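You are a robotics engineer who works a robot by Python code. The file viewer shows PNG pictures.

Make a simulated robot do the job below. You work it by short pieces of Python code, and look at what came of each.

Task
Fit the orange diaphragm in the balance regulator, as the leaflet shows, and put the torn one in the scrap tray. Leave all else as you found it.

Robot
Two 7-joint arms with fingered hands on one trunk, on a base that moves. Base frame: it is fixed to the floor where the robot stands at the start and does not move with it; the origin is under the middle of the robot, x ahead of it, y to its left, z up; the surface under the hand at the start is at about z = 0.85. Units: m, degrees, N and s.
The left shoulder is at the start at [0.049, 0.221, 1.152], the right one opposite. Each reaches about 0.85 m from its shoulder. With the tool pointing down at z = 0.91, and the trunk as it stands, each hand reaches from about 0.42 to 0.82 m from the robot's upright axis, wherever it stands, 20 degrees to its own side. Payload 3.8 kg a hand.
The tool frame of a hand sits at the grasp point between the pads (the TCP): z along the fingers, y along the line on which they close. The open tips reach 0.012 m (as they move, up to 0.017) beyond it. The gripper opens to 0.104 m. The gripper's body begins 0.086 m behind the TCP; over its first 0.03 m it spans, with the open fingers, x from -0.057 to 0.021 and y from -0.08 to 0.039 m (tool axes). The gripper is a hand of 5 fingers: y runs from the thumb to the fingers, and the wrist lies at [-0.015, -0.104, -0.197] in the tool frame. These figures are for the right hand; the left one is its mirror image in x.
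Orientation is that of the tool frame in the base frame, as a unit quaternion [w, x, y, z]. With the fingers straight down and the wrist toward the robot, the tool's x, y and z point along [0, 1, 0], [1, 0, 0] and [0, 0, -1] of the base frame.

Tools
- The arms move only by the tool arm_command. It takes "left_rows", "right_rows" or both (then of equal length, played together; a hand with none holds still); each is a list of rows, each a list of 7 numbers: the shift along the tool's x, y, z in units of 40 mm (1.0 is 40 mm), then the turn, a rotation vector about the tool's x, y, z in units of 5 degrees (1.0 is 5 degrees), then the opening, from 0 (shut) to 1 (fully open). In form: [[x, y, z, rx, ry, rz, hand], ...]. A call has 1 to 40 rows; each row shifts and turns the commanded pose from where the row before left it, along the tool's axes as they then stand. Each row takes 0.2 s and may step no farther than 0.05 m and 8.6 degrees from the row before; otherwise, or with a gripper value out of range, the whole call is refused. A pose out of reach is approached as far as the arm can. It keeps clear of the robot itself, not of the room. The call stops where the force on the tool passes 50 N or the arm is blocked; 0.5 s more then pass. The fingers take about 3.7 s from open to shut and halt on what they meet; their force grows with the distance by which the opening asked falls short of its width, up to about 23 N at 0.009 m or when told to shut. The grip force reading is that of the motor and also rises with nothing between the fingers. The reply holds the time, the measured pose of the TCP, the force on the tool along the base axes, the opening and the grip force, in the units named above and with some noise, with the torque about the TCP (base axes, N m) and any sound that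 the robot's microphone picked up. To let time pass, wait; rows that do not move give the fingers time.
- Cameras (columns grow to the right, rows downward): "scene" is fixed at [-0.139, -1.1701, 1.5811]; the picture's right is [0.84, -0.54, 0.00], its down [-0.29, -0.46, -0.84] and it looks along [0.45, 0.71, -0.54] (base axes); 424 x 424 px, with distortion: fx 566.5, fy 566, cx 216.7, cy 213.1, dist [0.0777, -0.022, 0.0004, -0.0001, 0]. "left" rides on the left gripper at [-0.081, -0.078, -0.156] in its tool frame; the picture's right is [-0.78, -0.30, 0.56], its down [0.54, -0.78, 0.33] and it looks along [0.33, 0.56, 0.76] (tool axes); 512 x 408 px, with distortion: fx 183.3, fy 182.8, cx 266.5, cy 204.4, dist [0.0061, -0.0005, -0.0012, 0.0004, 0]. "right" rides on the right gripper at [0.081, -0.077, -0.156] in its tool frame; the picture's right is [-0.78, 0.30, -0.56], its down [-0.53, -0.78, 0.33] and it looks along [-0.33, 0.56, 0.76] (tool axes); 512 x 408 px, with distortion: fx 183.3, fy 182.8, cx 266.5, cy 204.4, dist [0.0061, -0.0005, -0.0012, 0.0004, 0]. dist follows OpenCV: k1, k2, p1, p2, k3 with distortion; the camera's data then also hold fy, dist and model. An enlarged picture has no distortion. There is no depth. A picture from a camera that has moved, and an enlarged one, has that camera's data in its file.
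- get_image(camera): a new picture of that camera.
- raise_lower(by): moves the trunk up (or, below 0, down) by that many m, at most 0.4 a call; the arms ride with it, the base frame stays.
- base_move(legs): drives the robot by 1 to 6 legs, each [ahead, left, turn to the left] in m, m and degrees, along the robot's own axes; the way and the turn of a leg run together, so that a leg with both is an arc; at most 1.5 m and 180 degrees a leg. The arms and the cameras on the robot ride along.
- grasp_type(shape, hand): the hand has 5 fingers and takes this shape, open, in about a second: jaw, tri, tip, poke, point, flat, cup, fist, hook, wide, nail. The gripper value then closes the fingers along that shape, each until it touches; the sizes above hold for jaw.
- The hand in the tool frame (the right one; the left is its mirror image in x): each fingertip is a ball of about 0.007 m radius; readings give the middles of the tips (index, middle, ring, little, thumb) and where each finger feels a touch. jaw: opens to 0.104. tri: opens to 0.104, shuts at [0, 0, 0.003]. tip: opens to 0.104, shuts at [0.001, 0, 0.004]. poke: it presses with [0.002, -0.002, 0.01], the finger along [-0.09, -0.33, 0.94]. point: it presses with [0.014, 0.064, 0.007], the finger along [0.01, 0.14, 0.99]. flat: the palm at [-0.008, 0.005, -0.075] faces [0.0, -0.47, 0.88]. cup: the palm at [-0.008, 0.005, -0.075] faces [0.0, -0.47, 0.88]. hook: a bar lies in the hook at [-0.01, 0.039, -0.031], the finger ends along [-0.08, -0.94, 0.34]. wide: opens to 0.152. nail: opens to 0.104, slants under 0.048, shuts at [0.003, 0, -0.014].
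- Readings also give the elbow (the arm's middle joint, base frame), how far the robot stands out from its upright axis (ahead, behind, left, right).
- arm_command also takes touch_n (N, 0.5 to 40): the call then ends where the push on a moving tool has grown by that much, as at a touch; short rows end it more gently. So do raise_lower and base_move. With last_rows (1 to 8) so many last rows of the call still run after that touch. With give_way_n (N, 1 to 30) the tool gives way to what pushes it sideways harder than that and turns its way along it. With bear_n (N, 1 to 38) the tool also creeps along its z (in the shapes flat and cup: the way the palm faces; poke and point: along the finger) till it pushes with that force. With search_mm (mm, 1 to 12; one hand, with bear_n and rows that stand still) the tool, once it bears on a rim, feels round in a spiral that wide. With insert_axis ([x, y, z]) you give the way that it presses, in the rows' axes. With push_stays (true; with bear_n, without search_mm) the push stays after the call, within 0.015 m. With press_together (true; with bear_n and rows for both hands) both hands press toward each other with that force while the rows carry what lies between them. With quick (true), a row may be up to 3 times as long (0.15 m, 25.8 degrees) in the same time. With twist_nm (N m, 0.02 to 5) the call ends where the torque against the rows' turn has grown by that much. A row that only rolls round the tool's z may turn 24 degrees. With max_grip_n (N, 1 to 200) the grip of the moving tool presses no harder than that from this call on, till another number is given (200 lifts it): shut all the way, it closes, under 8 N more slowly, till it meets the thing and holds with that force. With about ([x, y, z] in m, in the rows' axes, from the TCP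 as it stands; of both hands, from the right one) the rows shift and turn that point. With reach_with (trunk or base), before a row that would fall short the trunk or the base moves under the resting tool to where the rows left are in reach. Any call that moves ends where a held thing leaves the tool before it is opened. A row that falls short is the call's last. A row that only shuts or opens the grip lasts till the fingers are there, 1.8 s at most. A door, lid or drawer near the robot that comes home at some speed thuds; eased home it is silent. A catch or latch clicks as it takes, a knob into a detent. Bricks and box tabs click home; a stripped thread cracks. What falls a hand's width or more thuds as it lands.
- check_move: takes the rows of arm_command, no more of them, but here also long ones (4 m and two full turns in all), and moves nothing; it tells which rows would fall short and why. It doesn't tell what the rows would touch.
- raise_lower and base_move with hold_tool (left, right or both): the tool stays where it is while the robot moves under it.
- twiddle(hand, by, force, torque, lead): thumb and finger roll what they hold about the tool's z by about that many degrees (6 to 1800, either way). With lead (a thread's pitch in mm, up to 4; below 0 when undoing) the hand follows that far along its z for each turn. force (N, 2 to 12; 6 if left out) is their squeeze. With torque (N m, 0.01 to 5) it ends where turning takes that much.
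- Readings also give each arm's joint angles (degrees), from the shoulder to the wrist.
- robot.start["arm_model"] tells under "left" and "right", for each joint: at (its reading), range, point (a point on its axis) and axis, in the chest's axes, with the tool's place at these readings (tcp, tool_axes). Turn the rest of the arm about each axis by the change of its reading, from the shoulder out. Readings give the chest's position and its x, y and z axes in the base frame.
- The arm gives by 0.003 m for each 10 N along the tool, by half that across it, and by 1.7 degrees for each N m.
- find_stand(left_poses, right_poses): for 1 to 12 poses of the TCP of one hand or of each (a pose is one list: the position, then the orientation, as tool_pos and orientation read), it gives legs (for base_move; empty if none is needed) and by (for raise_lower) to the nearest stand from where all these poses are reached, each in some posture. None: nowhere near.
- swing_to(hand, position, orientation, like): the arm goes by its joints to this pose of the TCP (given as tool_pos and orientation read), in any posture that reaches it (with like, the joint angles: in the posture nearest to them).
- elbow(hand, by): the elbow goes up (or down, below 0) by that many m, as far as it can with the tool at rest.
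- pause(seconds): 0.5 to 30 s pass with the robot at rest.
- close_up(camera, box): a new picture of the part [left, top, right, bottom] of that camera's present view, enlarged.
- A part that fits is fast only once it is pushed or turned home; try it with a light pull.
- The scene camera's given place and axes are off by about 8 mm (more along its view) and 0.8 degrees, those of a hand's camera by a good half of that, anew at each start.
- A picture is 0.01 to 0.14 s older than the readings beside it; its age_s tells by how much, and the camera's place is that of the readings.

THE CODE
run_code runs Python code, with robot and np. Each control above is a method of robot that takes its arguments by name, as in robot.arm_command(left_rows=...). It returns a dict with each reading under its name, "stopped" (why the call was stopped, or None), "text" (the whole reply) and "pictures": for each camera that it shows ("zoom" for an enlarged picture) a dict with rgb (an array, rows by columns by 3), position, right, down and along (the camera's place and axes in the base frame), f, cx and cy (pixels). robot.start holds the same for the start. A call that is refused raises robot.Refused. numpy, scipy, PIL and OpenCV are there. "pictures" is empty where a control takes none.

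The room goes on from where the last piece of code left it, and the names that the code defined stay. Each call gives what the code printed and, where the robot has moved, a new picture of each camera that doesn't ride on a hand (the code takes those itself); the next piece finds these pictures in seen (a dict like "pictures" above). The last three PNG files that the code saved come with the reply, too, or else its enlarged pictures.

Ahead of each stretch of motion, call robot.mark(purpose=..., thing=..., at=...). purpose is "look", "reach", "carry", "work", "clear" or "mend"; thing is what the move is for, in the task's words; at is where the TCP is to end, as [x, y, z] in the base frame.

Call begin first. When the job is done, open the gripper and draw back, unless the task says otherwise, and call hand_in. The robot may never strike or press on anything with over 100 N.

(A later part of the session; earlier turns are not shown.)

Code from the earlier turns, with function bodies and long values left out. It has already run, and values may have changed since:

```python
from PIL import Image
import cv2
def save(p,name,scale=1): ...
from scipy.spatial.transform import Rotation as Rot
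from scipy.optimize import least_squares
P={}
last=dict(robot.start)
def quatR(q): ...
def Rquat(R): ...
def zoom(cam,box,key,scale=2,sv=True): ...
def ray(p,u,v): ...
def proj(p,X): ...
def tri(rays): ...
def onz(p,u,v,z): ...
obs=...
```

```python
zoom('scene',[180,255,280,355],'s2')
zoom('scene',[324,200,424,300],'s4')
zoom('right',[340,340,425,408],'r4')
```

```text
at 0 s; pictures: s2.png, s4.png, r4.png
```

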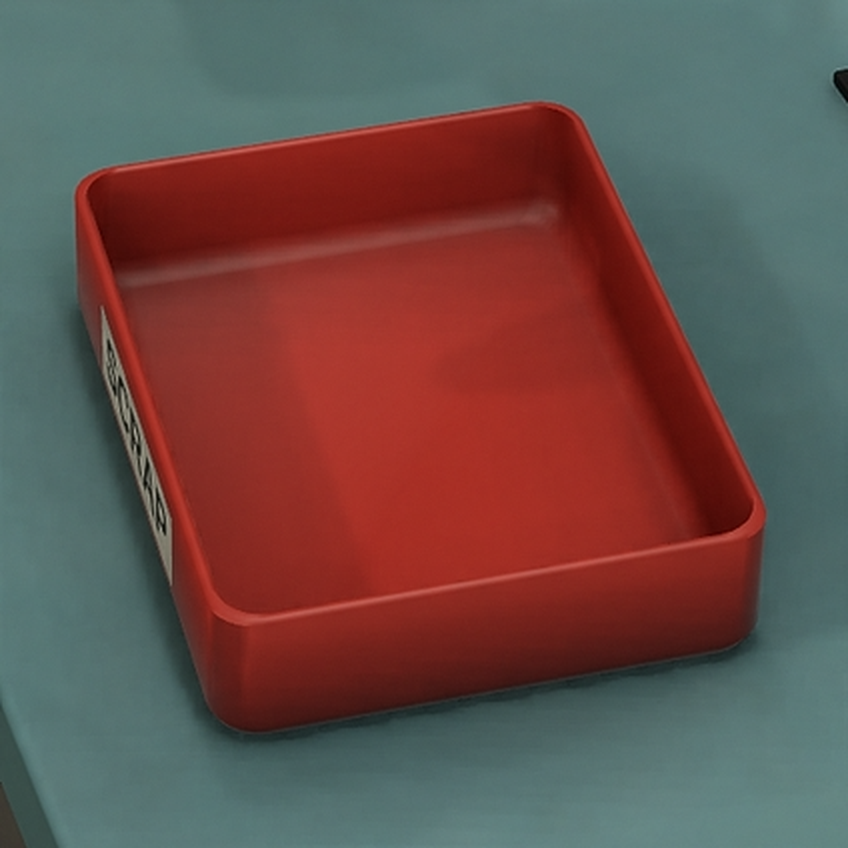

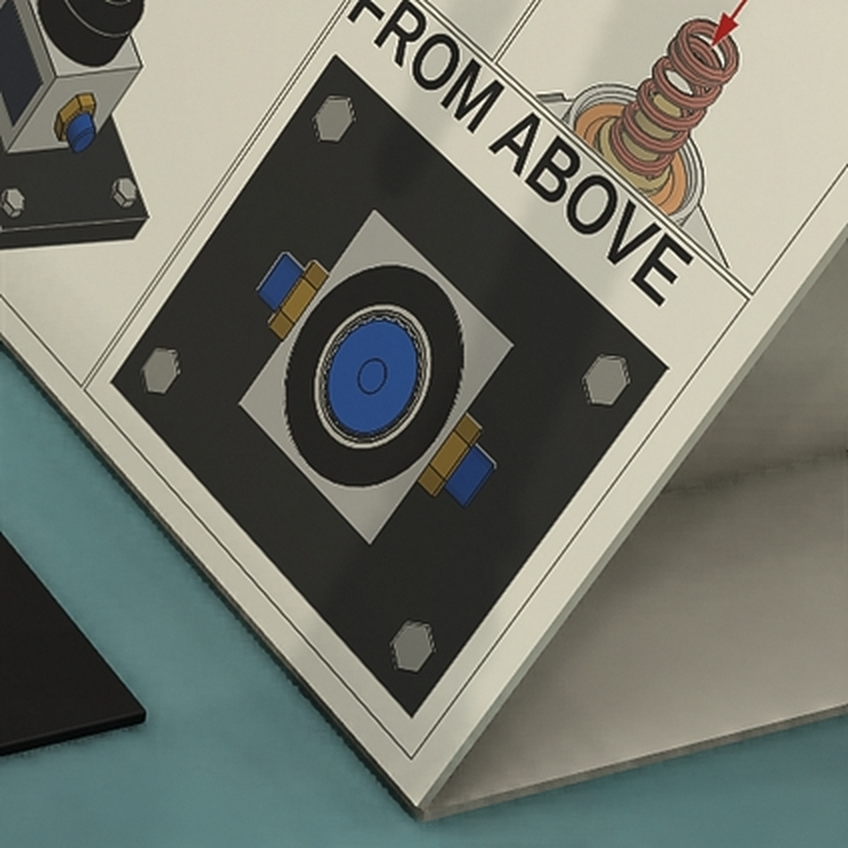

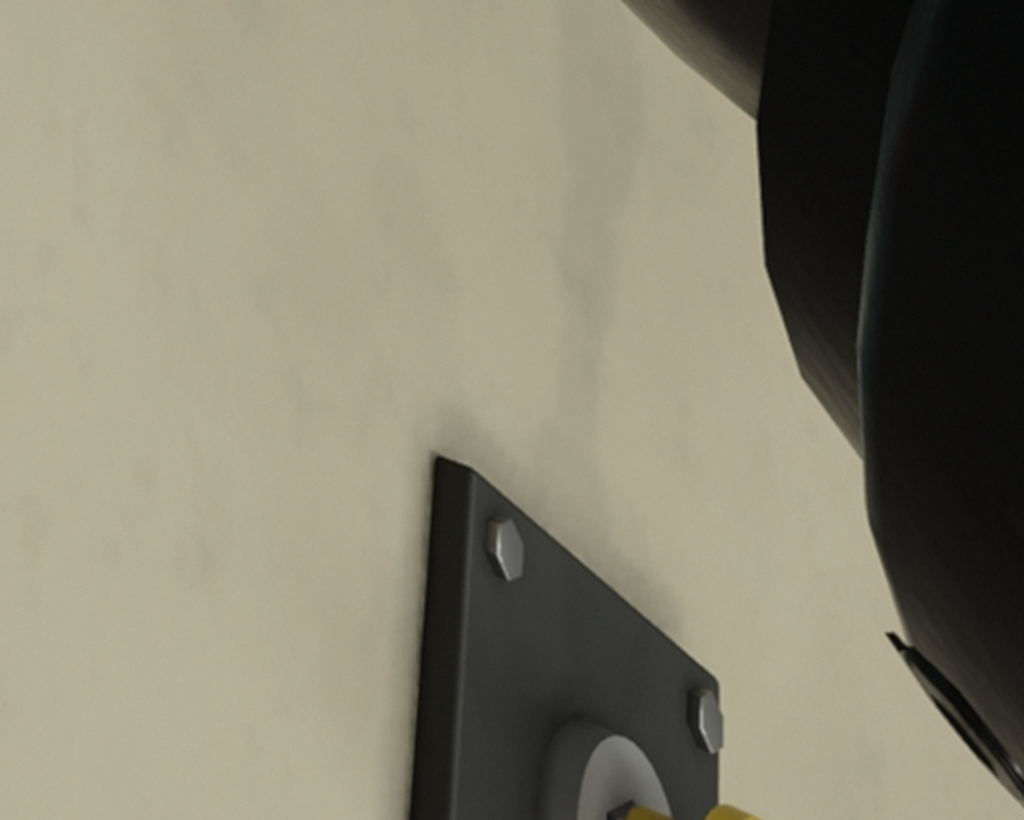

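```python
obs+=[('s1','D',413,294),('r1','D',559,384),
('s1','M1',44,285),('r1','M1',234,411),('s1','M2',511,182),('r1','M2',485,138),('s1','M3',793,531),('r1','M3',781,408),('s1','M4',300,648),('r1','M4',574,699),
('s1','N1',119,362),('r1','N1',332,474),('s1','N2',205,344),('r1','N2',379,421),('s1','N3',337,525),('r1','N3',545,566),('s1','N4',249,546),('r1','N4',503,621),
('s3','LT',747,42),('r3','LT',866,43),('l3','LT',273,34),
('s3','LB',399,607),('r3','LB',548,531),('l3','LB',474,548),
('s3','LX',669,462),('r3','LX',831,494),('l3','LX',629,232),
('s3','LY',512,711),('r3','LY',703,657),('l3','LY',677,457),
('s3','B',414,763),('r3','B',660,737),('l3','B',792,521),
('s3','H',141,496),('r3','H',189,377),('l3','H',294,732),
('s3','H1',71,470),('r3','H1',61,324),('l3','H1',246,779),
('s3','H2',252,510),('r3','H2',333,393),('l3','H2',310,654),
('s4','A',372,376),('r1','A',943,55),('s4','A2',412,646),('r1','A2',995,296),('s4','A3',370,544),('r1','A3',945,203),('s4','A4',240,403),('r1','A4',779,47),('s4','LR',419,806),('r1','LR',1002,420)]
CAL={c:np.zeros(6) for c in ['scene','left','right']}
def corr(p,c=None):
    c=CAL[p['cam']] if c is None else c
    R=np.stack([p['right'],p['down'],p['along']],1)
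    U,_,Vt=np.linalg.svd(R); R=U@Vt
    q=dict(p); q['position']=p['position']+R@c[:3]; R2=R@Rot.from_rotvec(c[3:]).as_matrix()
    q['right'],q['down'],q['along']=R2.T
    return q
PT={}
level=[['NL','NR','FR','FL'],['M1','M2','M3','M4','N1','N2','N3','N4'],['LB','LR'],['H1','H2']]
known={}
def ba(verbose=True):
    names=sorted({o[1] for o in obs}); cams=['scene','left','right']
    x0=[CAL[c] for c in cams]
    for n in names:
        if n not in PT:
            rs=[ray(corr(P[k]),u,v) for k,m,u,v in obs if m==n]
            PT[n]=tri(rs)[0] if len(rs)>1 else rs[0][0]+rs[0][1]*(0.865-rs[0][0][2])/rs[0][1][2]
        x0.append(PT[n])
    x0=np.concatenate(x0)
    def f(x,show=False):
        C={c:x[6*i:6*i+6] for i,c in enumerate(cams)}; X={n:x[18+3*i:21+3*i] for i,n in enumerate(names)}
        Q={k:corr(P[k],C[P[k]['cam']]) for k in {o[0] for o in obs}}
        res=[]
        for k,n,u,v in obs:
            e=proj(Q[k],X[n])-[u,v]
            sg=1.2 if P[k]['cam']=='scene' else np.hypot(1.2,P[k]['f']*P[k]['scale']*0.0002/np.linalg.norm(X[n]-P[k]['position']))
            res+=list(e/sg)
            if show and np.linalg.norm(e)>2.5*sg: print('res',k,n,e)
        for c in cams:
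            s=1 if c=='scene' else 0.55
            res+=list(C[c][:3]/(np.array([0.005,0.005,0.008])*s))+list(C[c][3:]/np.radians(0.5*s))
        for g in level:
            zs=np.array([X[n][2] for n in g]); res+=list((zs-zs.mean())/0.0004)
        for n,(Xk,sg) in known.items(): res+=list((X[n]-Xk)/sg)
        return np.array(res)
    s=least_squares(f,x0,x_scale=0.01); f(s.x,True)
    cov=np.linalg.inv(s.jac.T@s.jac); sd=np.sqrt(np.diag(cov))
    for i,c in enumerate(cams):
        CAL[c]=s.x[6*i:6*i+6]; print(c,CAL[c][:3],np.degrees(CAL[c][3:]),'sd',sd[6*i:6*i+3])
    for i,n in enumerate(names):
        PT[n]=s.x[18+3*i:21+3*i]
        if verbose is True or (verbose and n in verbose): print(n,PT[n],sd[18+3*i:21+3*i])
    print('cost',s.cost,len(s.fun))
ba()
```

```text
scene [-0.0017 -0.0016 -0.0039] [-0.2547 -0.6727 -0.7963] sd [0.0034 0.0034 0.0067]
left [ 0.0009 -0.     -0.0016] [0.1098 0.3723 0.0183] sd [0.0023 0.0023 0.0029]
right [-0.0006 -0.0011  0.002 ] [ 0.2979 -0.1273  0.3111] sd [0.0021 0.0021 0.0026]
A [ 0.5974 -0.5473  0.9138] [0.0033 0.0027 0.0041]
A2 [ 0.5672 -0.5984  0.8806] [0.0032 0.0029 0.0042]
A3 [ 0.5775 -0.5726  0.8887] [0.0032 0.0028 0.0042]
A4 [ 0.5894 -0.5158  0.8889] [0.0033 0.0026 0.0042]
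B [ 0.5549 -0.3306  0.8652] [0.0032 0.0024 0.0044]
D [ 0.4876 -0.5049  0.8792] [0.0029 0.0025 0.0042]
FL [ 0.4574 -0.2122  0.8696] [0.0028 0.0025 0.0043]
FR [ 0.4312 -0.333   0.8698] [0.0027 0.0022 0.0042]
H [ 0.5893 -0.0596  0.8595] [0.0036 0.0033 0.0046]
H1 [ 0.577  -0.0142  0.8566] [0.0036 0.0036 0.0046]
H2 [ 0.6327 -0.095   0.8563] [0.0038 0.0031 0.0046]
K [ 0.4039 -0.2635  0.9925] [0.0026 0.0022 0.0036]
LB [ 0.6355 -0.2132  0.8589] [0.0036 0.0027 0.0044]
LR [ 0.5497 -0.6231  0.8588] [0.0032 0.003  0.0044]
LT [ 0.7804 -0.2447  1.1192] [0.0043 0.0025 0.0032]
LX [ 0.679  -0.334   0.9793] [0.0037 0.0024 0.0038]
LY [ 0.6169 -0.3206  0.8657] [0.0035 0.0024 0.0044]
M1 [ 0.455  -0.4491  0.8568] [0.0028 0.0024 0.0043]
M2 [ 0.542  -0.4683  0.8571] [0.0031 0.0025 0.0043]
M3 [ 0.5207 -0.5647  0.8571] [0.003  0.0028 0.0043]
M4 [ 0.434  -0.5455  0.8569] [0.0027 0.0026 0.0043]
N1 [ 0.4527 -0.4734  0.8576] [0.0028 0.0024 0.0043]
N2 [ 0.468  -0.4771  0.8576] [0.0028 0.0024 0.0043]
N3 [ 0.4572 -0.5258  0.8577] [0.0028 0.0026 0.0043]
N4 [ 0.4418 -0.5224  0.8576] [0.0027 0.0025 0.0043]
NL [ 0.3757 -0.1945  0.8695] [0.0027 0.0025 0.0042]
NR [ 0.3492 -0.3153  0.8696] [0.0026 0.0022 0.0042]
cost 17.111497756561644 158
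at 0 s; pictures: none, as the robot has not moved
```

```python
def ring(p,axis,uL,uR,vfront=None,vmid=None):
    # radius from silhouette edges, height from front-most pixel or from side pixel
    q=corr(p)
    def f(x):
        r,z=x; t=np.linspace(0,2*np.pi,720)
        uv=proj(q,np.stack([axis[0]+r*np.cos(t),axis[1]+r*np.sin(t),0*t+z],1))
        return [uv[:,0].max()-uv[:,0].min()-(uR-uL), (uv[:,1].max()-vfront) if vfront is not None else (uv[:,1].mean()-vmid)]
    return least_squares(f,[0.02,0.92],x_scale=0.01,diff_step=1e-4).x
AX=(PT['NL']+PT['NR']+PT['FL']+PT['FR'])[:2]/4; print(AX)
AX=PT['K'][:2].copy()
print('knob top',ring(P['s0'],AX,341,487,131))
print('knob bot',ring(P['s0'],AX,342,487,187))
print('tower top',ring(P['s0'],AX,333,494,197))
print('tower bot',ring(P['s0'],AX,330,497,357))
print('skirt top',ring(P['s0'],AX,284,543,412))
print('skirt bot',ring(P['s0'],AX,286,541,478))
D=PT['D'][:2]
print('post top',ring(P['s1'],D,371,455,327))
print('post bot',ring(P['s1'],D,365,448,394))
print('washer',ring(P['s1'],D,325,486,420))
print('disc top',ring(P['s1'],D,277,531,459))
print('disc bot',ring(P['s1'],D,277,531,473))
for a,b in [((90,175),(78,428)),((560,105),(435,72)),((760,525),(755,382)),((228,617),(483,782))]:
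    print('tray',tri([ray(corr(P['s2']),*a),ray(corr(P['r2']),*b)]))
print('body',tri([ray(corr(P['s0']),331,506),ray(corr(P['r0']),548,540)]))
print('plate',tri([ray(corr(P['s0']),289,795),ray(corr(P['r0']),628,772)]))
```

```text
[ 0.4034 -0.2638]
knob top [0.0162 0.9923]
knob bot [0.0162 0.9781]
tower top [0.018  0.9766]
tower bot [0.019  0.9357]
skirt top [0.0295 0.9278]
skirt bot [0.0293 0.91  ]
post top [0.0069 0.8777]
post bot [0.0069 0.8635]
washer [0.0133 0.8633]
disc top [0.021  0.8613]
disc bot [0.021  0.8584]
tray (array([ 0.2613, -0.4233,  0.8888]), [0.0007, 0.0007])
tray (array([ 0.3676, -0.4575,  0.8886]), [0.0002, 0.0002])
tray (array([ 0.3256, -0.5932,  0.8873]), [0.0003, 0.0003])
tray (array([ 0.2177, -0.5587,  0.887 ]), [0.0004, 0.0004])
body (array([ 0.3684, -0.2863,  0.9081]), [0.0, 0.0])
plate (array([ 0.3352, -0.3243,  0.8644]), [0.0002, 0.0002])
at 0 s; pictures: none, as the robot has not moved
```

```python
def Rdown(yaw):
    a=np.radians(yaw); return np.array([[-np.sin(a),np.cos(a),0],[np.cos(a),np.sin(a),0],[0,0,-1.]]).T
def pose(h): return np.array(last[h+'_tool_pos'],float),quatR(last[h+'_orientation'])
def row(p0,R0,p1,R1,g):
    return [float(v) for v in list(R0.T@(np.array(p1)-p0)/0.04)+list(np.degrees(Rot.from_matrix(R0.T@R1).as_rotvec())/5)+[g]]
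def chk(h,poses):
    p,R=pose(h); rows=[]
    for p1,R1 in poses:
        rows.append(row(p,R,p1,R1,1.0)); p,R=np.array(p1,float),R1
    return robot.check_move(**{h+'_rows':rows})
for yaw in [0,-20,-40,-60,-80]:
    R=Rdown(yaw)
    r=chk('left',[([*AX,1.04],R),([*AX,0.94],R),([*AX,1.06],R),([0.44,-0.08,1.04],R),([0.44,-0.08,0.905],R)])
    print('L',yaw,r['text'])
for yaw in [-40,-20,0,20,40,60]:
    R=Rdown(yaw)
    r=chk('right',[([*AX,1.0],R),([*AX,0.93],R),([*AX,0.98],R),([0.30,-0.51,0.96],R),([0.30,-0.51,0.875],R),([0.30,-0.51,0.94],R),([*D,0.94],R),([*D,0.87],R)])
    print('R',yaw,r['text'])
print(r.keys())
```

```text
L 0 every row is in reach
left fingertips at the last pose, as now bent (base frame): [[0.497, -0.085, 0.903], [0.498, -0.068, 0.902], [0.499, -0.051, 0.906], [0.496, -0.036, 0.925], [0.38, -0.079, 0.904]]
L -20 every row is in reach
left fingertips at the last pose, as now bent (base frame): [[0.491, -0.105, 0.903], [0.498, -0.089, 0.902], [0.505, -0.073, 0.906], [0.507, -0.058, 0.925], [0.383, -0.059, 0.904]]
L -40 every row is in reach
left fingertips at the last pose, as now bent (base frame): [[0.479, -0.121, 0.903], [0.491, -0.109, 0.902], [0.503, -0.096, 0.906], [0.51, -0.083, 0.925], [0.393, -0.041, 0.904]]
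L -60 every row is in reach
left fingertips at the last pose, as now bent (base frame): [[0.463, -0.132, 0.903], [0.478, -0.125, 0.902], [0.493, -0.117, 0.906], [0.505, -0.107, 0.925], [0.409, -0.028, 0.904]]
L -80 every row is in reach
left fingertips at the last pose, as now bent (base frame): [[0.443, -0.138, 0.903], [0.46, -0.136, 0.902], [0.477, -0.134, 0.906], [0.491, -0.128, 0.925], [0.428, -0.021, 0.904]]
R -40 right hand would fall short: row 4, 5 (row 4: joint 4 at its end (1 is at the shoulder); short by 0.222 m and 0.0 degrees; another posture of the arm reaches the last pose; with reach_with the robot looks for a place from which the rows are in reach)
right fingertips at the last pose, as now bent (base frame): [[0.535, -0.538, 0.867], [0.525, -0.552, 0.866], [0.514, -0.565, 0.87], [0.503, -0.575, 0.889], [0.441, -0.467, 0.868]]
R -20 right hand would fall short: row 4 (row 4: joint 4 at its end (1 is at the shoulder); short by 0.257 m and 0.0 degrees; another posture of the arm reaches the last pose; with reach_with the robot looks for a place from which the rows are in reach)
right fingertips at the last pose, as now bent (base frame): [[0.543, -0.52, 0.867], [0.538, -0.536, 0.866], [0.532, -0.552, 0.87], [0.525, -0.565, 0.889], [0.431, -0.485, 0.868]]
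R 0 every row is in reach
right fingertips at the last pose, as now bent (base frame): [[0.545, -0.499, 0.867], [0.546, -0.516, 0.866], [0.546, -0.533, 0.87], [0.544, -0.548, 0.889], [0.428, -0.505, 0.868]]
R 20 every row is in reach
right fingertips at the last pose, as now bent (base frame): [[0.539, -0.48, 0.867], [0.546, -0.495, 0.866], [0.552, -0.511, 0.87], [0.555, -0.526, 0.889], [0.431, -0.525, 0.868]]
R 40 every row is in reach
right fingertips at the last pose, as now bent (base frame): [[0.527, -0.464, 0.867], [0.539, -0.476, 0.866], [0.55, -0.489, 0.87], [0.558, -0.502, 0.889], [0.441, -0.543, 0.868]]
R 60 every row is in reach
right fingertips at the last pose, as now bent (base frame): [[0.51, -0.452, 0.867], [0.526, -0.46, 0.866], [0.54, -0.468, 0.87], [0.552, -0.477, 0.889], [0.457, -0.556, 0.868]]
dict_keys(['stopped', 'text', 'every row is in reach', 'right fingertips at the last pose, as now bent (base frame)', 'pictures'])
at 0 s; pictures: scene
```

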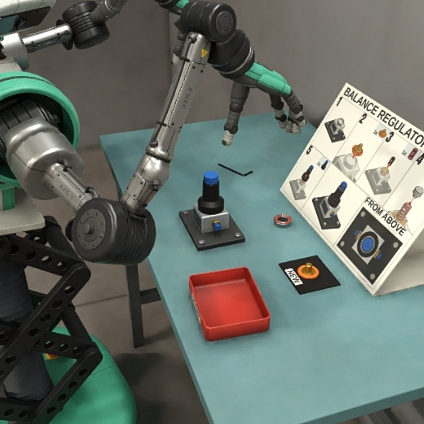

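```python
G={'left':1.0,'right':1.0}
def upd(r,h=None,show=True):
    for k,v in r.items():
        if k!='pictures': last[k]=v
    if show:
        if h is None: print(r['text'])
        else:
            o='right' if h=='left' else 'left'
            print('\n'.join(l for l in r['text'].split('\n') if not l.startswith((o+'_','trunk travel','stands out','chest axes'))))
    return r
def mkrows(h,wps,R1=None,g=None,step=0.03,rstep=6.0,rad=0.03,n=None,gspan=(0,1),rspan=(0,1),ease=True):
    p0,R0=pose(h); R1=R0 if R1 is None else R1; g0=G[h]; g=g0 if g is None else g
    pts=[p0]+[np.array(w,float) for w in wps]; dense=[pts[0]]
    for i in range(1,len(pts)-1):
        a,b,c=pts[i-1],pts[i],pts[i+1]
        la,lc=np.linalg.norm(a-b),np.linalg.norm(c-b)
        s=b+(a-b)/la*min(rad,la/2); e=b+(c-b)/lc*min(rad,lc/2)
        for t in np.linspace(0,1,12): dense.append((1-t)**2*s+2*t*(1-t)*b+t*t*e)
    dense.append(pts[-1]); dense=np.array(dense)
    S=np.r_[0,np.cumsum(np.linalg.norm(np.diff(dense,axis=0),axis=1)+1e-12)]
    rv=Rot.from_matrix(R0.T@R1).as_rotvec()
    if n is None: n=int(max(1,np.ceil(S[-1]/step),np.ceil(np.degrees(np.linalg.norm(rv))/rstep/(rspan[1]-rspan[0]))))
    w=np.ones(n)
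    if ease and n>=3: w=np.r_[0.33,0.67,np.ones(n-2),0.67,0.33]
    T=np.cumsum(w)/w.sum(); rows=[]; p,R=p0,R0
    for t in T:
        p1=np.array([np.interp(t*S[-1],S,dense[:,k]) for k in range(3)])
        Rn=R0@Rot.from_rotvec(rv*np.clip((t-rspan[0])/(rspan[1]-rspan[0]),0,1)).as_matrix()
        rows.append(row(p,R,p1,Rn,float(g0+(g-g0)*np.clip((t-gspan[0])/(gspan[1]-gspan[0]),0,1)))); p,R=p1,Rn
    return rows
def go(h,wps,R1=None,g=None,show=True,still=0,opts={},**kw):
    rows=mkrows(h,wps,R1,g,**kw); rows+=[[0,0,0,0,0,0,rows[-1][6]]]*still
    r=robot.arm_command(**{h+'_rows':rows},**opts); G[h]=rows[-1][6]
    return upd(r,h,show)
def look(cam,X,w,key,sv=True):
    p=robot.get_image(camera=cam)['pictures'][cam]; H,W=p['rgb'].shape[:2]
    u,v=proj(corr(dict(p,cam=cam)),X); hh=w*H/W
    l=np.clip(u-w/2,0,W-w); t=np.clip(v-hh/2,0,H-hh)
    return zoom(cam,[l,t,l+w,t+hh],key,sv=sv)
RL=Rdown(-40)
robot.mark(purpose='reach',thing='bonnet of the balance regulator',at=[float(AX[0]),float(AX[1]),0.962])
upd(robot.grasp_type(shape='tip',hand='left'),'left')
r=go('left',[[*AX,1.06],[*AX,1.02]],RL,g=0.62)
look('scene',[*AX,0.97],130,'s5'); look('left',[*AX,0.93],200,'l5'); look('right',[*AX,0.96],170,'r5');
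```

```text
time: 0.9
left_tool_pos: [0.4948, -0.0505, 1.1701]
left_orientation: [0.001, 0.707, 0.707, 0.001]
left_contact_force: [-0.4, 0.0, 0.0]
left_torque: [0.0, 0.02, 0.01]
left_grip_width: 0.1034
left_grasp_force: 0.0
left_shape: tip
left_fingertips: [[-0.0006, 0.0581, 0.0029], [0.0095, -0.0042, -0.042], [0.0254, -0.0087, -0.0503], [0.0363, -0.0086, -0.0551], [-0.0003, -0.0591, 0.0017]]
left_joint angles: [102.7, 8.5, -58.7, 90.9, 55.8, -112.4, 66.5]
left_elbow: [0.3385, 0.2385, 1.1936]
robot x, y, heading: [-0.0012, -0.0007, 0.1]
chest position: [0.01, 0.0007, 1.1574]
time: 3.8
left_tool_pos: [0.4033, -0.2614, 1.0204]
left_orientation: [-0.002, 0.906, 0.424, -0.002]
left_contact_force: [0.2, -0.8, 0.0]
left_torque: [-0.02, 0.06, 0.03]
left_grip_width: 0.0656
left_grasp_force: 0.0
left_shape: tip
left_fingertips: [[-0.0003, 0.0383, 0.0049], [0.0093, -0.004, -0.0471], [0.0262, -0.0067, -0.0541], [0.0374, -0.0078, -0.0617], [0.0, -0.0398, 0.003]]
left_joint angles: [110.8, -9.0, -89.8, 84.8, 71.7, -68.7, 60.1]
left_elbow: [0.3271, 0.1498, 1.2173]
left joints allow a turn about the tool's z of: [90.0, -40.0]
robot x, y, heading: [-0.0012, -0.0007, 0.1]
chest position: [0.0095, -0.0005, 1.1565]
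at 4 s; pictures: scene, s5.png, l5.png, r5.png
```

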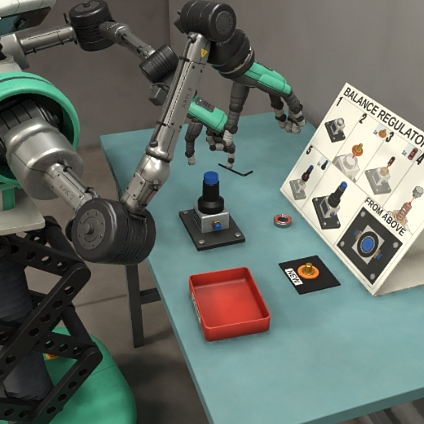

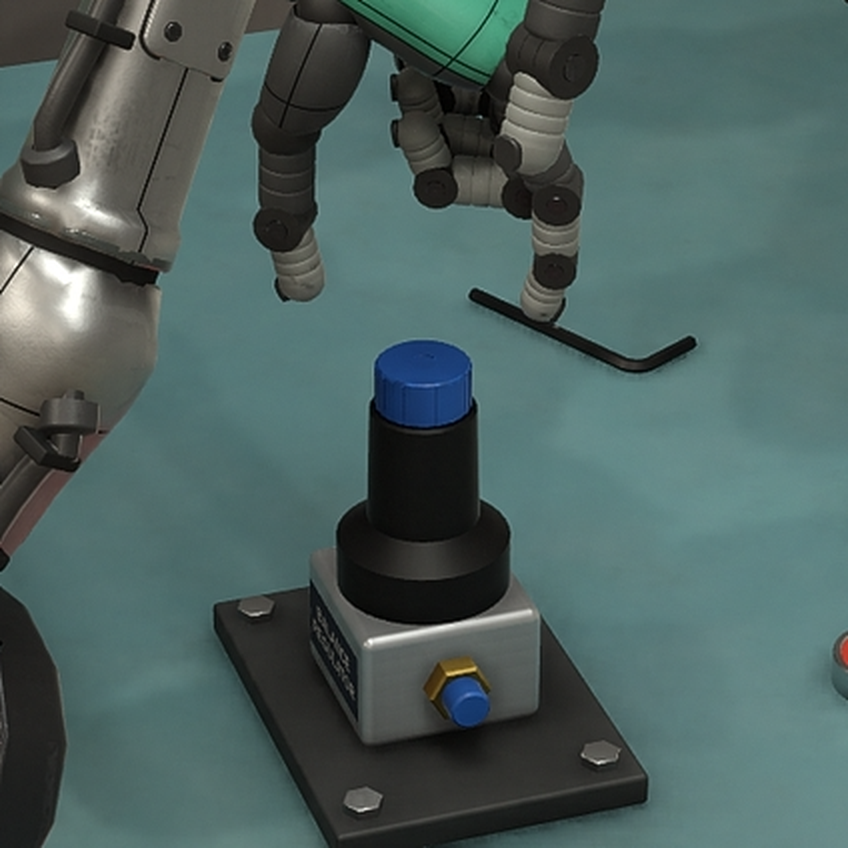

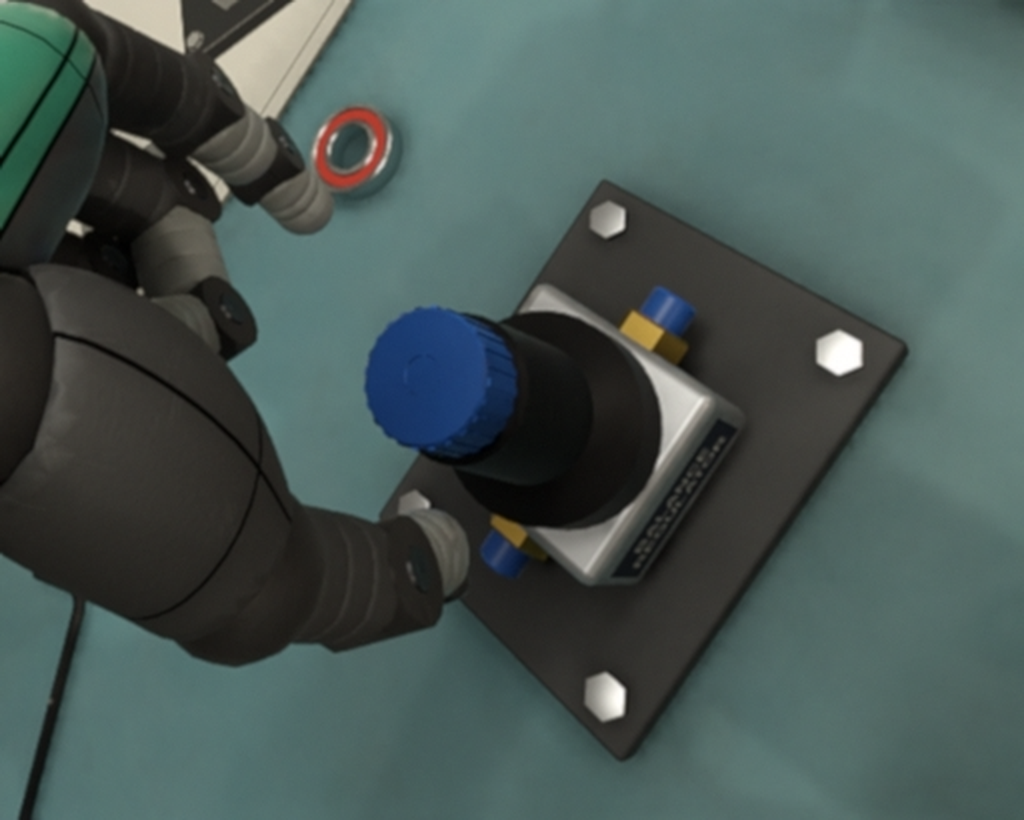

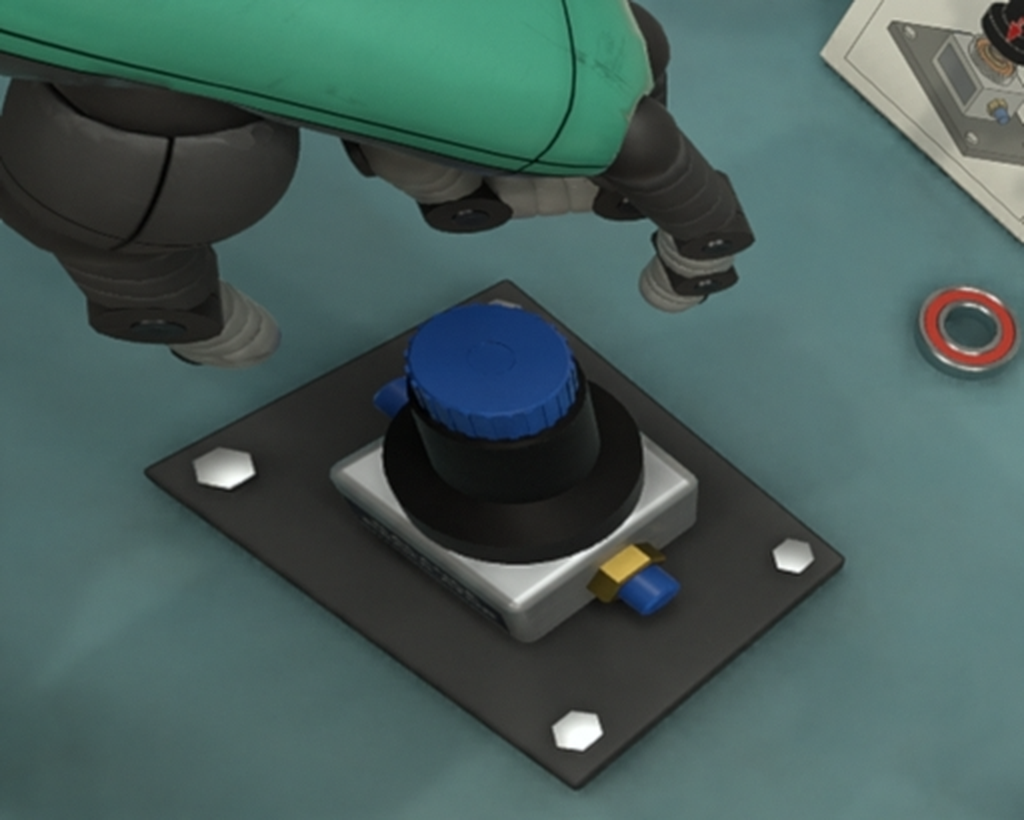

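```python
obs+=[('l5','K',422,374),('l5','FR',608,219),('l5','NR',839,352),('l5','NL',605,696),('l5','B',351,148),('l5','H',52,700),
('r5','K',490,357),('r5','NL',224,467),('r5','NR',577,731),('r5','FR',793,555),('r5','B',969,327)]
def tips(h):
    p,R=pose(h); return p+np.array(last[h+'_fingertips'])@R.T
ba(['K','D','NL','NR','M1'])
T=tips('left')
def overlay(key,circles=[],rings=[],name=None):
    q=corr(P[key]); s=q['scale']; im=cv2.resize(P[key]['rgb'],None,fx=s,fy=s,interpolation=cv2.INTER_CUBIC)
    for X,r in circles:
        d=np.array(X)-q['position']; d/=np.linalg.norm(d); a=np.cross(d,[0,0,1]); a/=np.linalg.norm(a); b=np.cross(d,a); t=np.linspace(0,2*np.pi,60)[:,None]
        cv2.polylines(im,[np.round(proj(q,X+r*(np.cos(t)*a+np.sin(t)*b))*16).astype(np.int32)],True,(255,255,0),1,cv2.LINE_AA,4)
    for X,r in rings:
        t=np.linspace(0,2*np.pi,90)
        cv2.polylines(im,[np.round(proj(q,np.array(X)+r*np.stack([np.cos(t),np.sin(t),0*t],1))*16).astype(np.int32)],True,(0,255,0),1,cv2.LINE_AA,4)
    Image.fromarray(im).save((name or key+'_o')+'.png')
for k in ['s5','l5','r5']:
    overlay(k,[(T[0],0.007),(T[4],0.007),(T[1],0.007)],[(PT['K'],0.016)]); print(k,proj(corr(P[k]),T[[0,4]]))
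p,R=pose('left')
for a,b,c in [((435,187),(467,212),(229,307)),((520,198),(624,203),(192,187))]:
    X,e=tri([ray(corr(P['s5']),*a),ray(corr(P['r5']),*b),ray(corr(P['l5']),*c)]); print(R.T@(X-p),e)
```

```text
scene [-0.0027  0.0002 -0.0107] [-0.2937 -0.7771 -0.8256] sd [0.0033 0.003  0.0046]
left [-0.0017  0.0014 -0.0013] [-0.1585  0.512   0.1598] sd [0.0014 0.0014 0.0023]
right [-0.0021  0.0008  0.    ] [ 0.311  -0.205   0.2134] sd [0.0018 0.0014 0.0022]
D [ 0.4857 -0.5045  0.8758] [0.002  0.0022 0.0031]
K [ 0.4012 -0.2614  0.9899] [0.0015 0.0013 0.0029]
M1 [ 0.4527 -0.4483  0.8534] [0.0018 0.002  0.0032]
NL [ 0.3725 -0.1919  0.866 ] [0.0013 0.0011 0.0032]
NR [ 0.346  -0.3138  0.8662] [0.0013 0.0014 0.0032]
cost 21.71992076298827 180
s5 [[546.1455 303.2904]
 [309.531  278.9335]]
l5 [[303.064  202.0978]
 [415.1502 538.5178]]
r5 [[675.7773 285.5448]
 [239.6577 328.0399]]
[ 0.0022  0.0013 -0.0326] [0.0002, 0.0004, 0.0004]
[ 0.0027  0.0291 -0.0316] [0.0008, 0.0001, 0.0007]
at 4 s; pictures: s5_o.png, l5_o.png, r5_o.png
```

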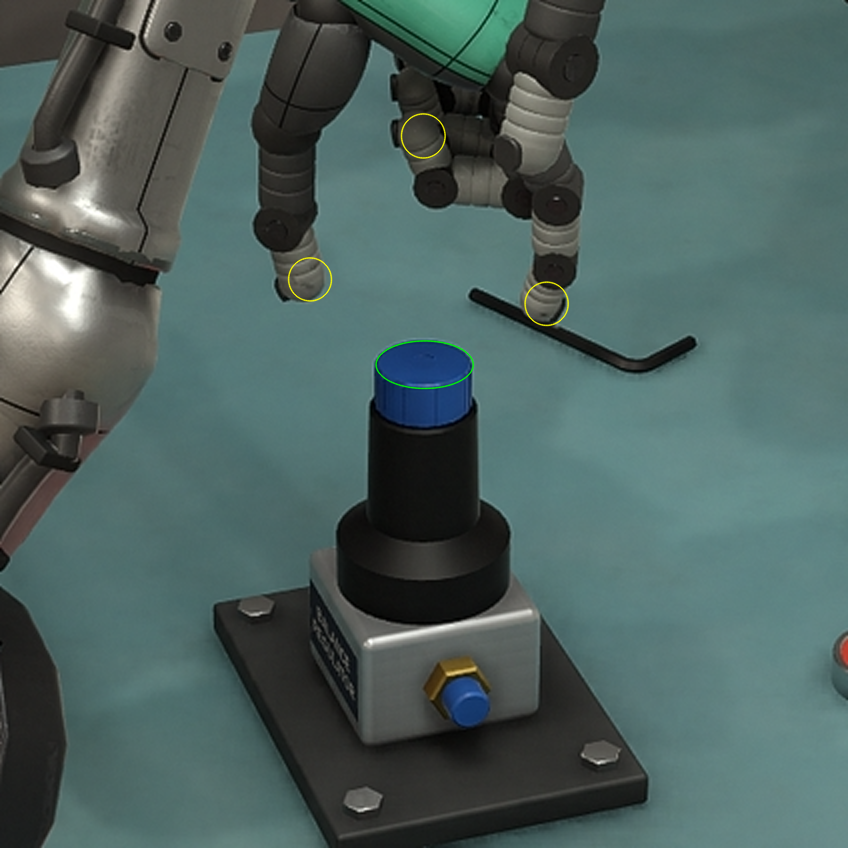

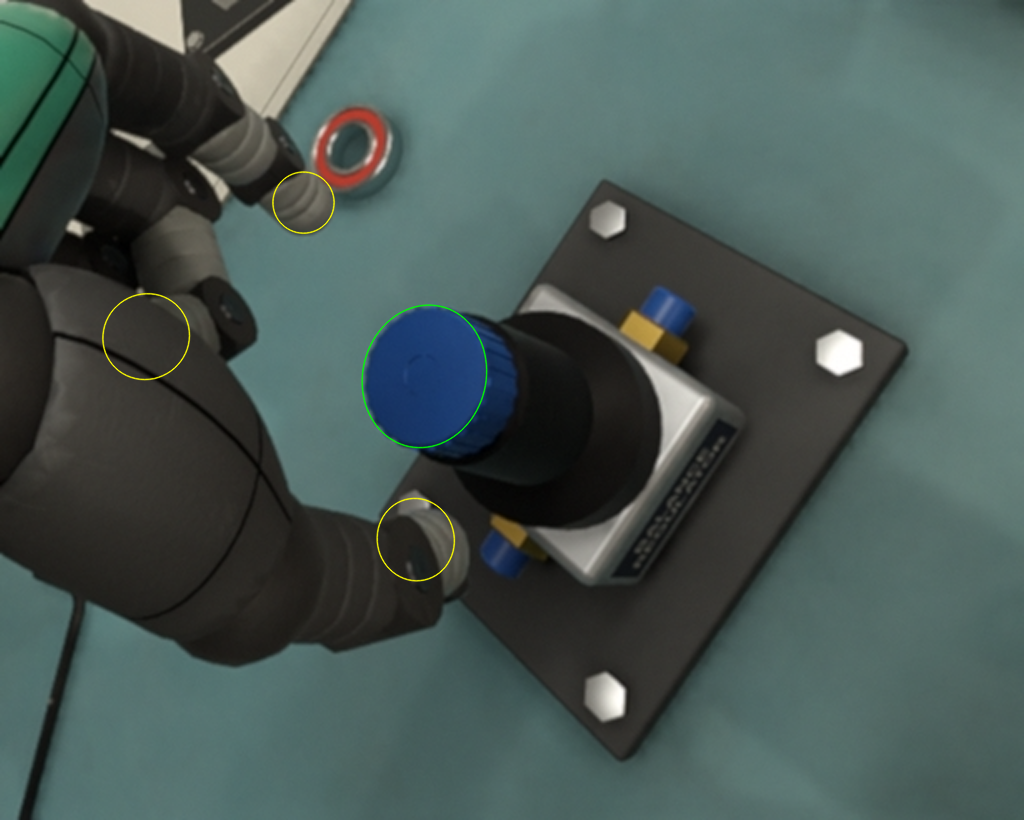

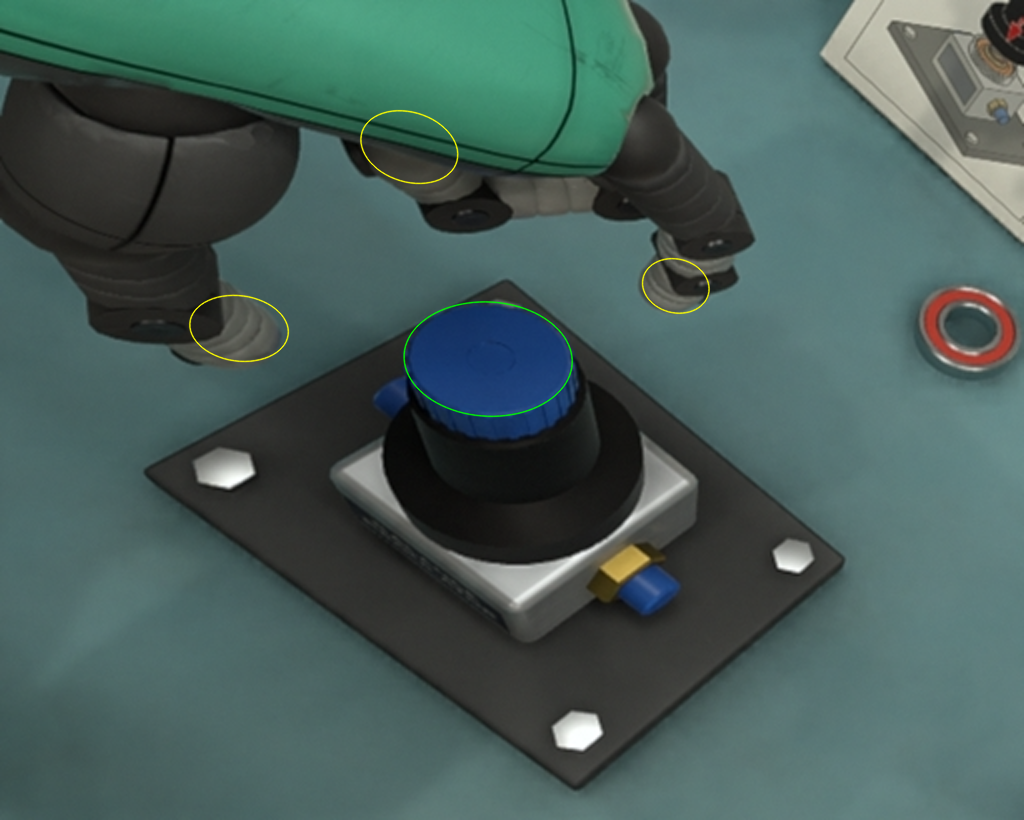

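```python
obs+=[('s5','Ti',542,302),('r5','Ti',671,286),('l5','Ti',302,204),('s5','Tt',304,280),('r5','Tt',233,331),('l5','Tt',426,548)]
known['Ti']=(T[0].copy(),0.001); known['Tt']=(T[4].copy(),0.001)
ba(['K','D','NL','NR','M1','Ti','Tt']); print(T[[0,4]])
AX=PT['K'][:2].copy()
zg=PT['K'][2]-0.0195
r=go('left',[[*AX,zg]],RL,g=0.48,step=0.015,opts=dict(touch_n=4))
look('scene',[*AX,0.96],90,'s6'); look('left',[*AX,0.96],150,'l6'); look('right',[*AX,0.96],130,'r6');
```

```text
scene [-0.0008 -0.0006 -0.0125] [-0.3443 -0.8158 -0.8404] sd [0.0027 0.0022 0.003 ]
left [-0.0026  0.0004 -0.0004] [-0.2189  0.639   0.1081] sd [0.0007 0.0008 0.001 ]
right [-0.0017  0.0005  0.0003] [ 0.3318 -0.1554  0.1566] sd [0.0011 0.0009 0.0011]
D [ 0.4868 -0.5054  0.8754] [0.0011 0.0012 0.001 ]
K [ 0.4019 -0.2619  0.9897] [0.0007 0.0007 0.0009]
M1 [ 0.4538 -0.4491  0.8529] [0.001 0.001 0.001]
NL [ 0.3732 -0.1924  0.8655] [0.0006 0.0006 0.0009]
NR [ 0.3468 -0.3145  0.8658] [0.0007 0.0007 0.0009]
Ti [ 0.4324 -0.2861  1.0158] [0.0007 0.0007 0.0007]
Tt [ 0.3719 -0.2359  1.0169] [0.0006 0.0006 0.0008]
cost 28.007567386179215 198
[[ 0.4325 -0.2862  1.0153]
 [ 0.3727 -0.2359  1.0176]]
time: 6.4
left_tool_pos: [0.4021, -0.2644, 0.9707]
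left_orientation: [0.002, 0.906, 0.423, 0.0]
left_contact_force: [-0.6, -0.1, -0.3]
left_torque: [0.0, -0.03, -0.02]
left_grip_width: 0.0492
left_grasp_force: 0.0
left_shape: tip
left_fingertips: [[-0.0008, 0.0319, 0.0034], [0.0093, -0.004, -0.0471], [0.0262, -0.0067, -0.0541], [0.0355, -0.0077, -0.0615], [-0.0004, -0.0322, 0.0034]]
left_joint angles: [105.3, -9.4, -93.4, 86.1, 64.9, -66.2, 63.4]
left_elbow: [0.3279, 0.1439, 1.188]
left joints allow a turn about the tool's z of: [90.0, -40.0]
robot x, y, heading: [-0.0012, -0.0007, 0.1]
chest position: [0.0094, -0.0005, 1.157]
at 6 s; pictures: scene, s6.png, l6.png, r6.png
```

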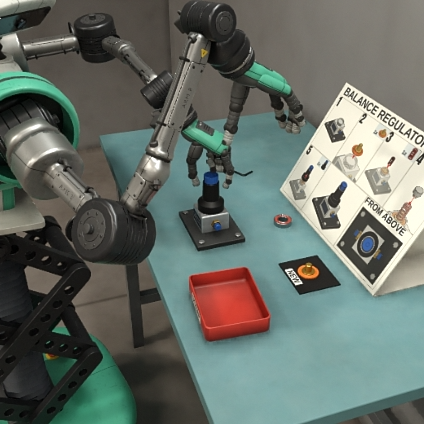

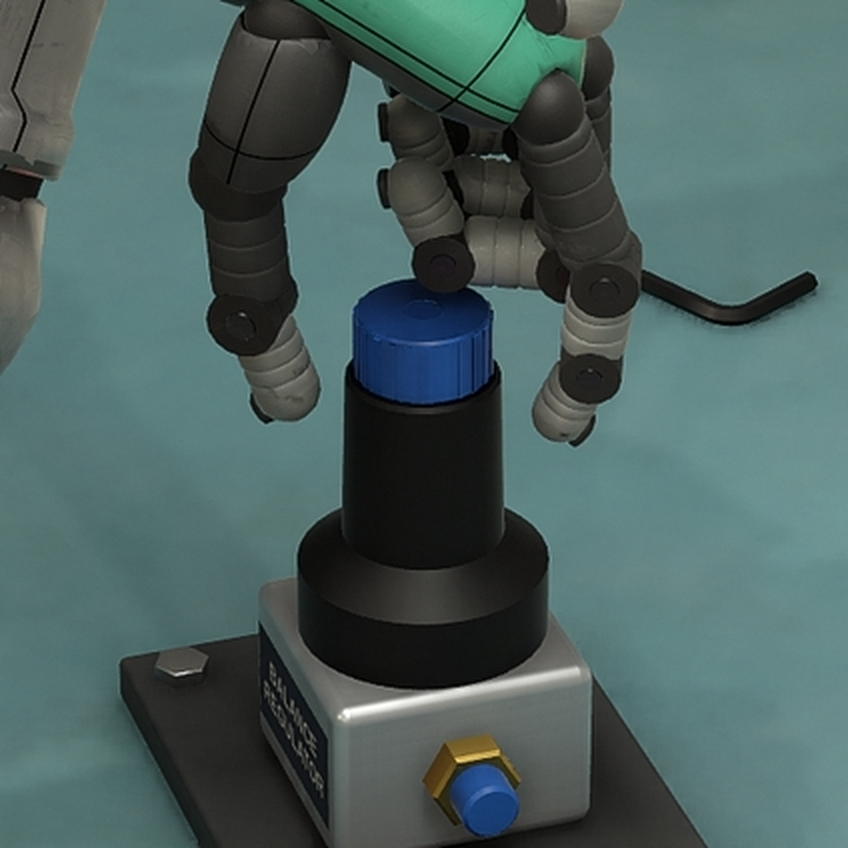

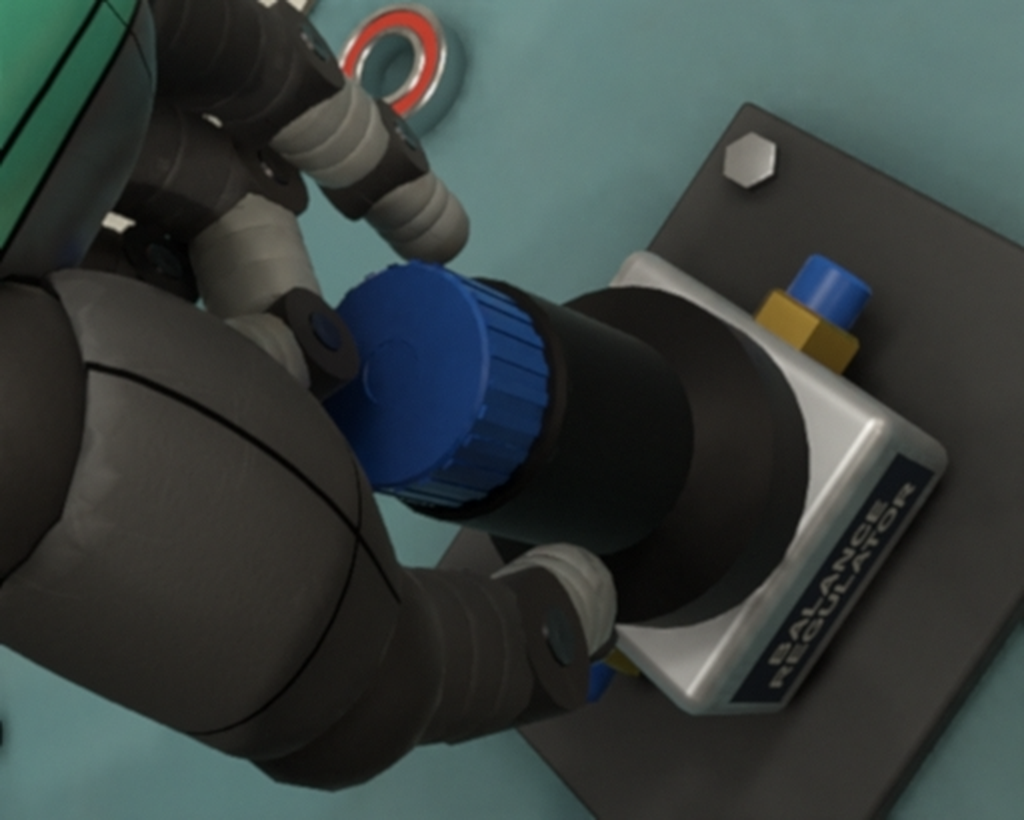

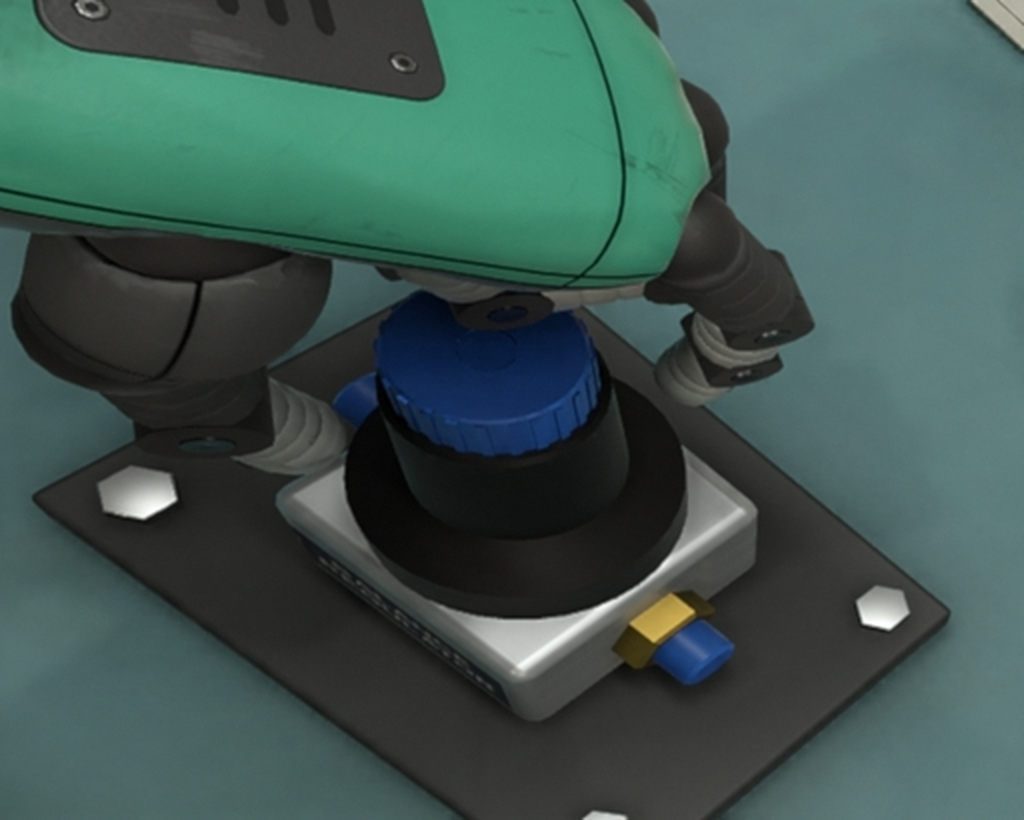

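```python
r=robot.get_image(camera='left'); print(r.keys(), r['text'])
def camR(p):
    R=np.stack([p['right'],p['down'],p['along']],1); U,_,Vt=np.linalg.svd(R); return U@Vt
for h in ['left','right']:
    p=robot.start['pictures'][h]; R=quatR(robot.start[h+'_orientation']); t=np.array(robot.start[h+'_tool_pos'])
    print(R.T@(p['position']-t), (R.T@camR(p)).T, robot.start[h+'_orientation'])
MNT={}
for h in ['left','right']:
    p=robot.start['pictures'][h]; R=quatR(robot.start[h+'_orientation']); t=np.array(robot.start[h+'_tool_pos'])
    MNT[h]=(R.T@(p['position']-t),R.T@camR(p))
def toolfrom(p,h):
    R=camR(p)@MNT[h][1].T; return p['position']-R@MNT[h][0],R
def dev(R,R0): return np.degrees(Rot.from_matrix(R@R0.T).as_rotvec())
for k in ['l0','l3','l5','l6']:
    t,R=toolfrom(P[k],'left'); print(k,t,dev(R,RL))
for i in range(5):
    t,R=toolfrom(robot.get_image(camera='left')['pictures']['left'],'left'); print(t,dev(R,RL))
for k in ['r0','r1','r3','r5','r6']:
    t,R=toolfrom(P[k],'right'); print(k,t,dev(R,Rdown(0)))
```

```text
dict_keys(['stopped', 'text', 'taken', 'pictures']) taken
[-0.0815 -0.0775 -0.1563] [[-0.7744 -0.2981  0.5581]
 [ 0.536  -0.7778  0.3283]
 [ 0.3362  0.5533  0.7621]] [0.001, 0.707, 0.707, 0.001]
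[ 0.082  -0.0777 -0.1556] [[-0.7744  0.296  -0.5592]
 [-0.5362 -0.7761  0.3318]
 [-0.3358  0.5568  0.7598]] [-0.001, 0.707, 0.707, 0.0]
l0 [ 0.4949 -0.0505  1.1701] [-0.0566 -0.1554 40.    ]
l3 [ 0.4949 -0.0505  1.1701] [-0.0566 -0.1554 40.    ]
l5 [ 0.402  -0.2623  1.0192] [-0.282   0.2498  0.1452]
l6 [ 0.4019 -0.2643  0.9705] [-0.4346 -0.1807  0.1377]
[ 0.4019 -0.2643  0.9705] [-0.4346 -0.1807  0.1377]
[ 0.4019 -0.2643  0.9705] [-0.4346 -0.1807  0.1377]
[ 0.4019 -0.2643  0.9705] [-0.4346 -0.1807  0.1377]
[ 0.4019 -0.2643  0.9705] [-0.4346 -0.1807  0.1377]
[ 0.4019 -0.2643  0.9705] [-0.4346 -0.1807  0.1377]
r0 [ 0.3712 -0.4675  1.1798] [ 0.081  0.081 -0.   ]
r1 [ 0.3712 -0.4675  1.1798] [ 0.081  0.081 -0.   ]
r3 [ 0.3712 -0.4675  1.1798] [ 0.081  0.081 -0.   ]
r5 [ 0.3709 -0.4674  1.1801] [ 0.0878  0.0643 -0.0016]
r6 [ 0.3711 -0.4673  1.1799] [0.0902 0.0935 0.0067]
at 6 s; pictures: none, as the robot has not moved
```

```python
S=[]
for i in range(3):
    r=upd(robot.pause(seconds=0.5),show=False)
    pl=robot.get_image(camera='left')['pictures']['left']; pr=robot.get_image(camera='right')['pictures']['right']
    t,R=toolfrom(pl,'left'); t2,R2=toolfrom(pr,'right'); S.append((dict(last),pl,pr))
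    print(r['left_tool_pos'],r['left_orientation'],t,dev(R,RL),'|',r['right_tool_pos'],t2,r['left_fingertips'][0],r['left_fingertips'][4],r['left_contact_force'])
```

```text
[0.4021, -0.2643, 0.9707] [0.001, 0.906, 0.423, 0.001] [ 0.4019 -0.2642  0.9705] [-0.4123 -0.1799  0.1383] | [0.371, -0.4673, 1.1799] [ 0.3711 -0.4673  1.1799] [-0.0008, 0.0319, 0.0034] [-0.0003, -0.0326, 0.0032] [-0.2, -0.3, -0.5]
[0.4021, -0.2643, 0.9708] [0.001, 0.906, 0.423, 0.001] [ 0.402  -0.2642  0.9705] [-0.4102 -0.1805  0.1439] | [0.371, -0.4673, 1.1799] [ 0.3711 -0.4673  1.1799] [-0.0008, 0.0319, 0.0034] [-0.0003, -0.0326, 0.0032] [0.6, -0.4, 0.0]
[0.4022, -0.2643, 0.9708] [0.001, 0.906, 0.423, 0.001] [ 0.402  -0.2642  0.9705] [-0.4118 -0.1805  0.146 ] | [0.371, -0.4673, 1.1799] [ 0.3711 -0.4673  1.1799] [-0.0008, 0.0319, 0.0034] [-0.0003, -0.0326, 0.0032] [-0.4, -0.5, 0.7]
at 8 s; pictures: scene
```

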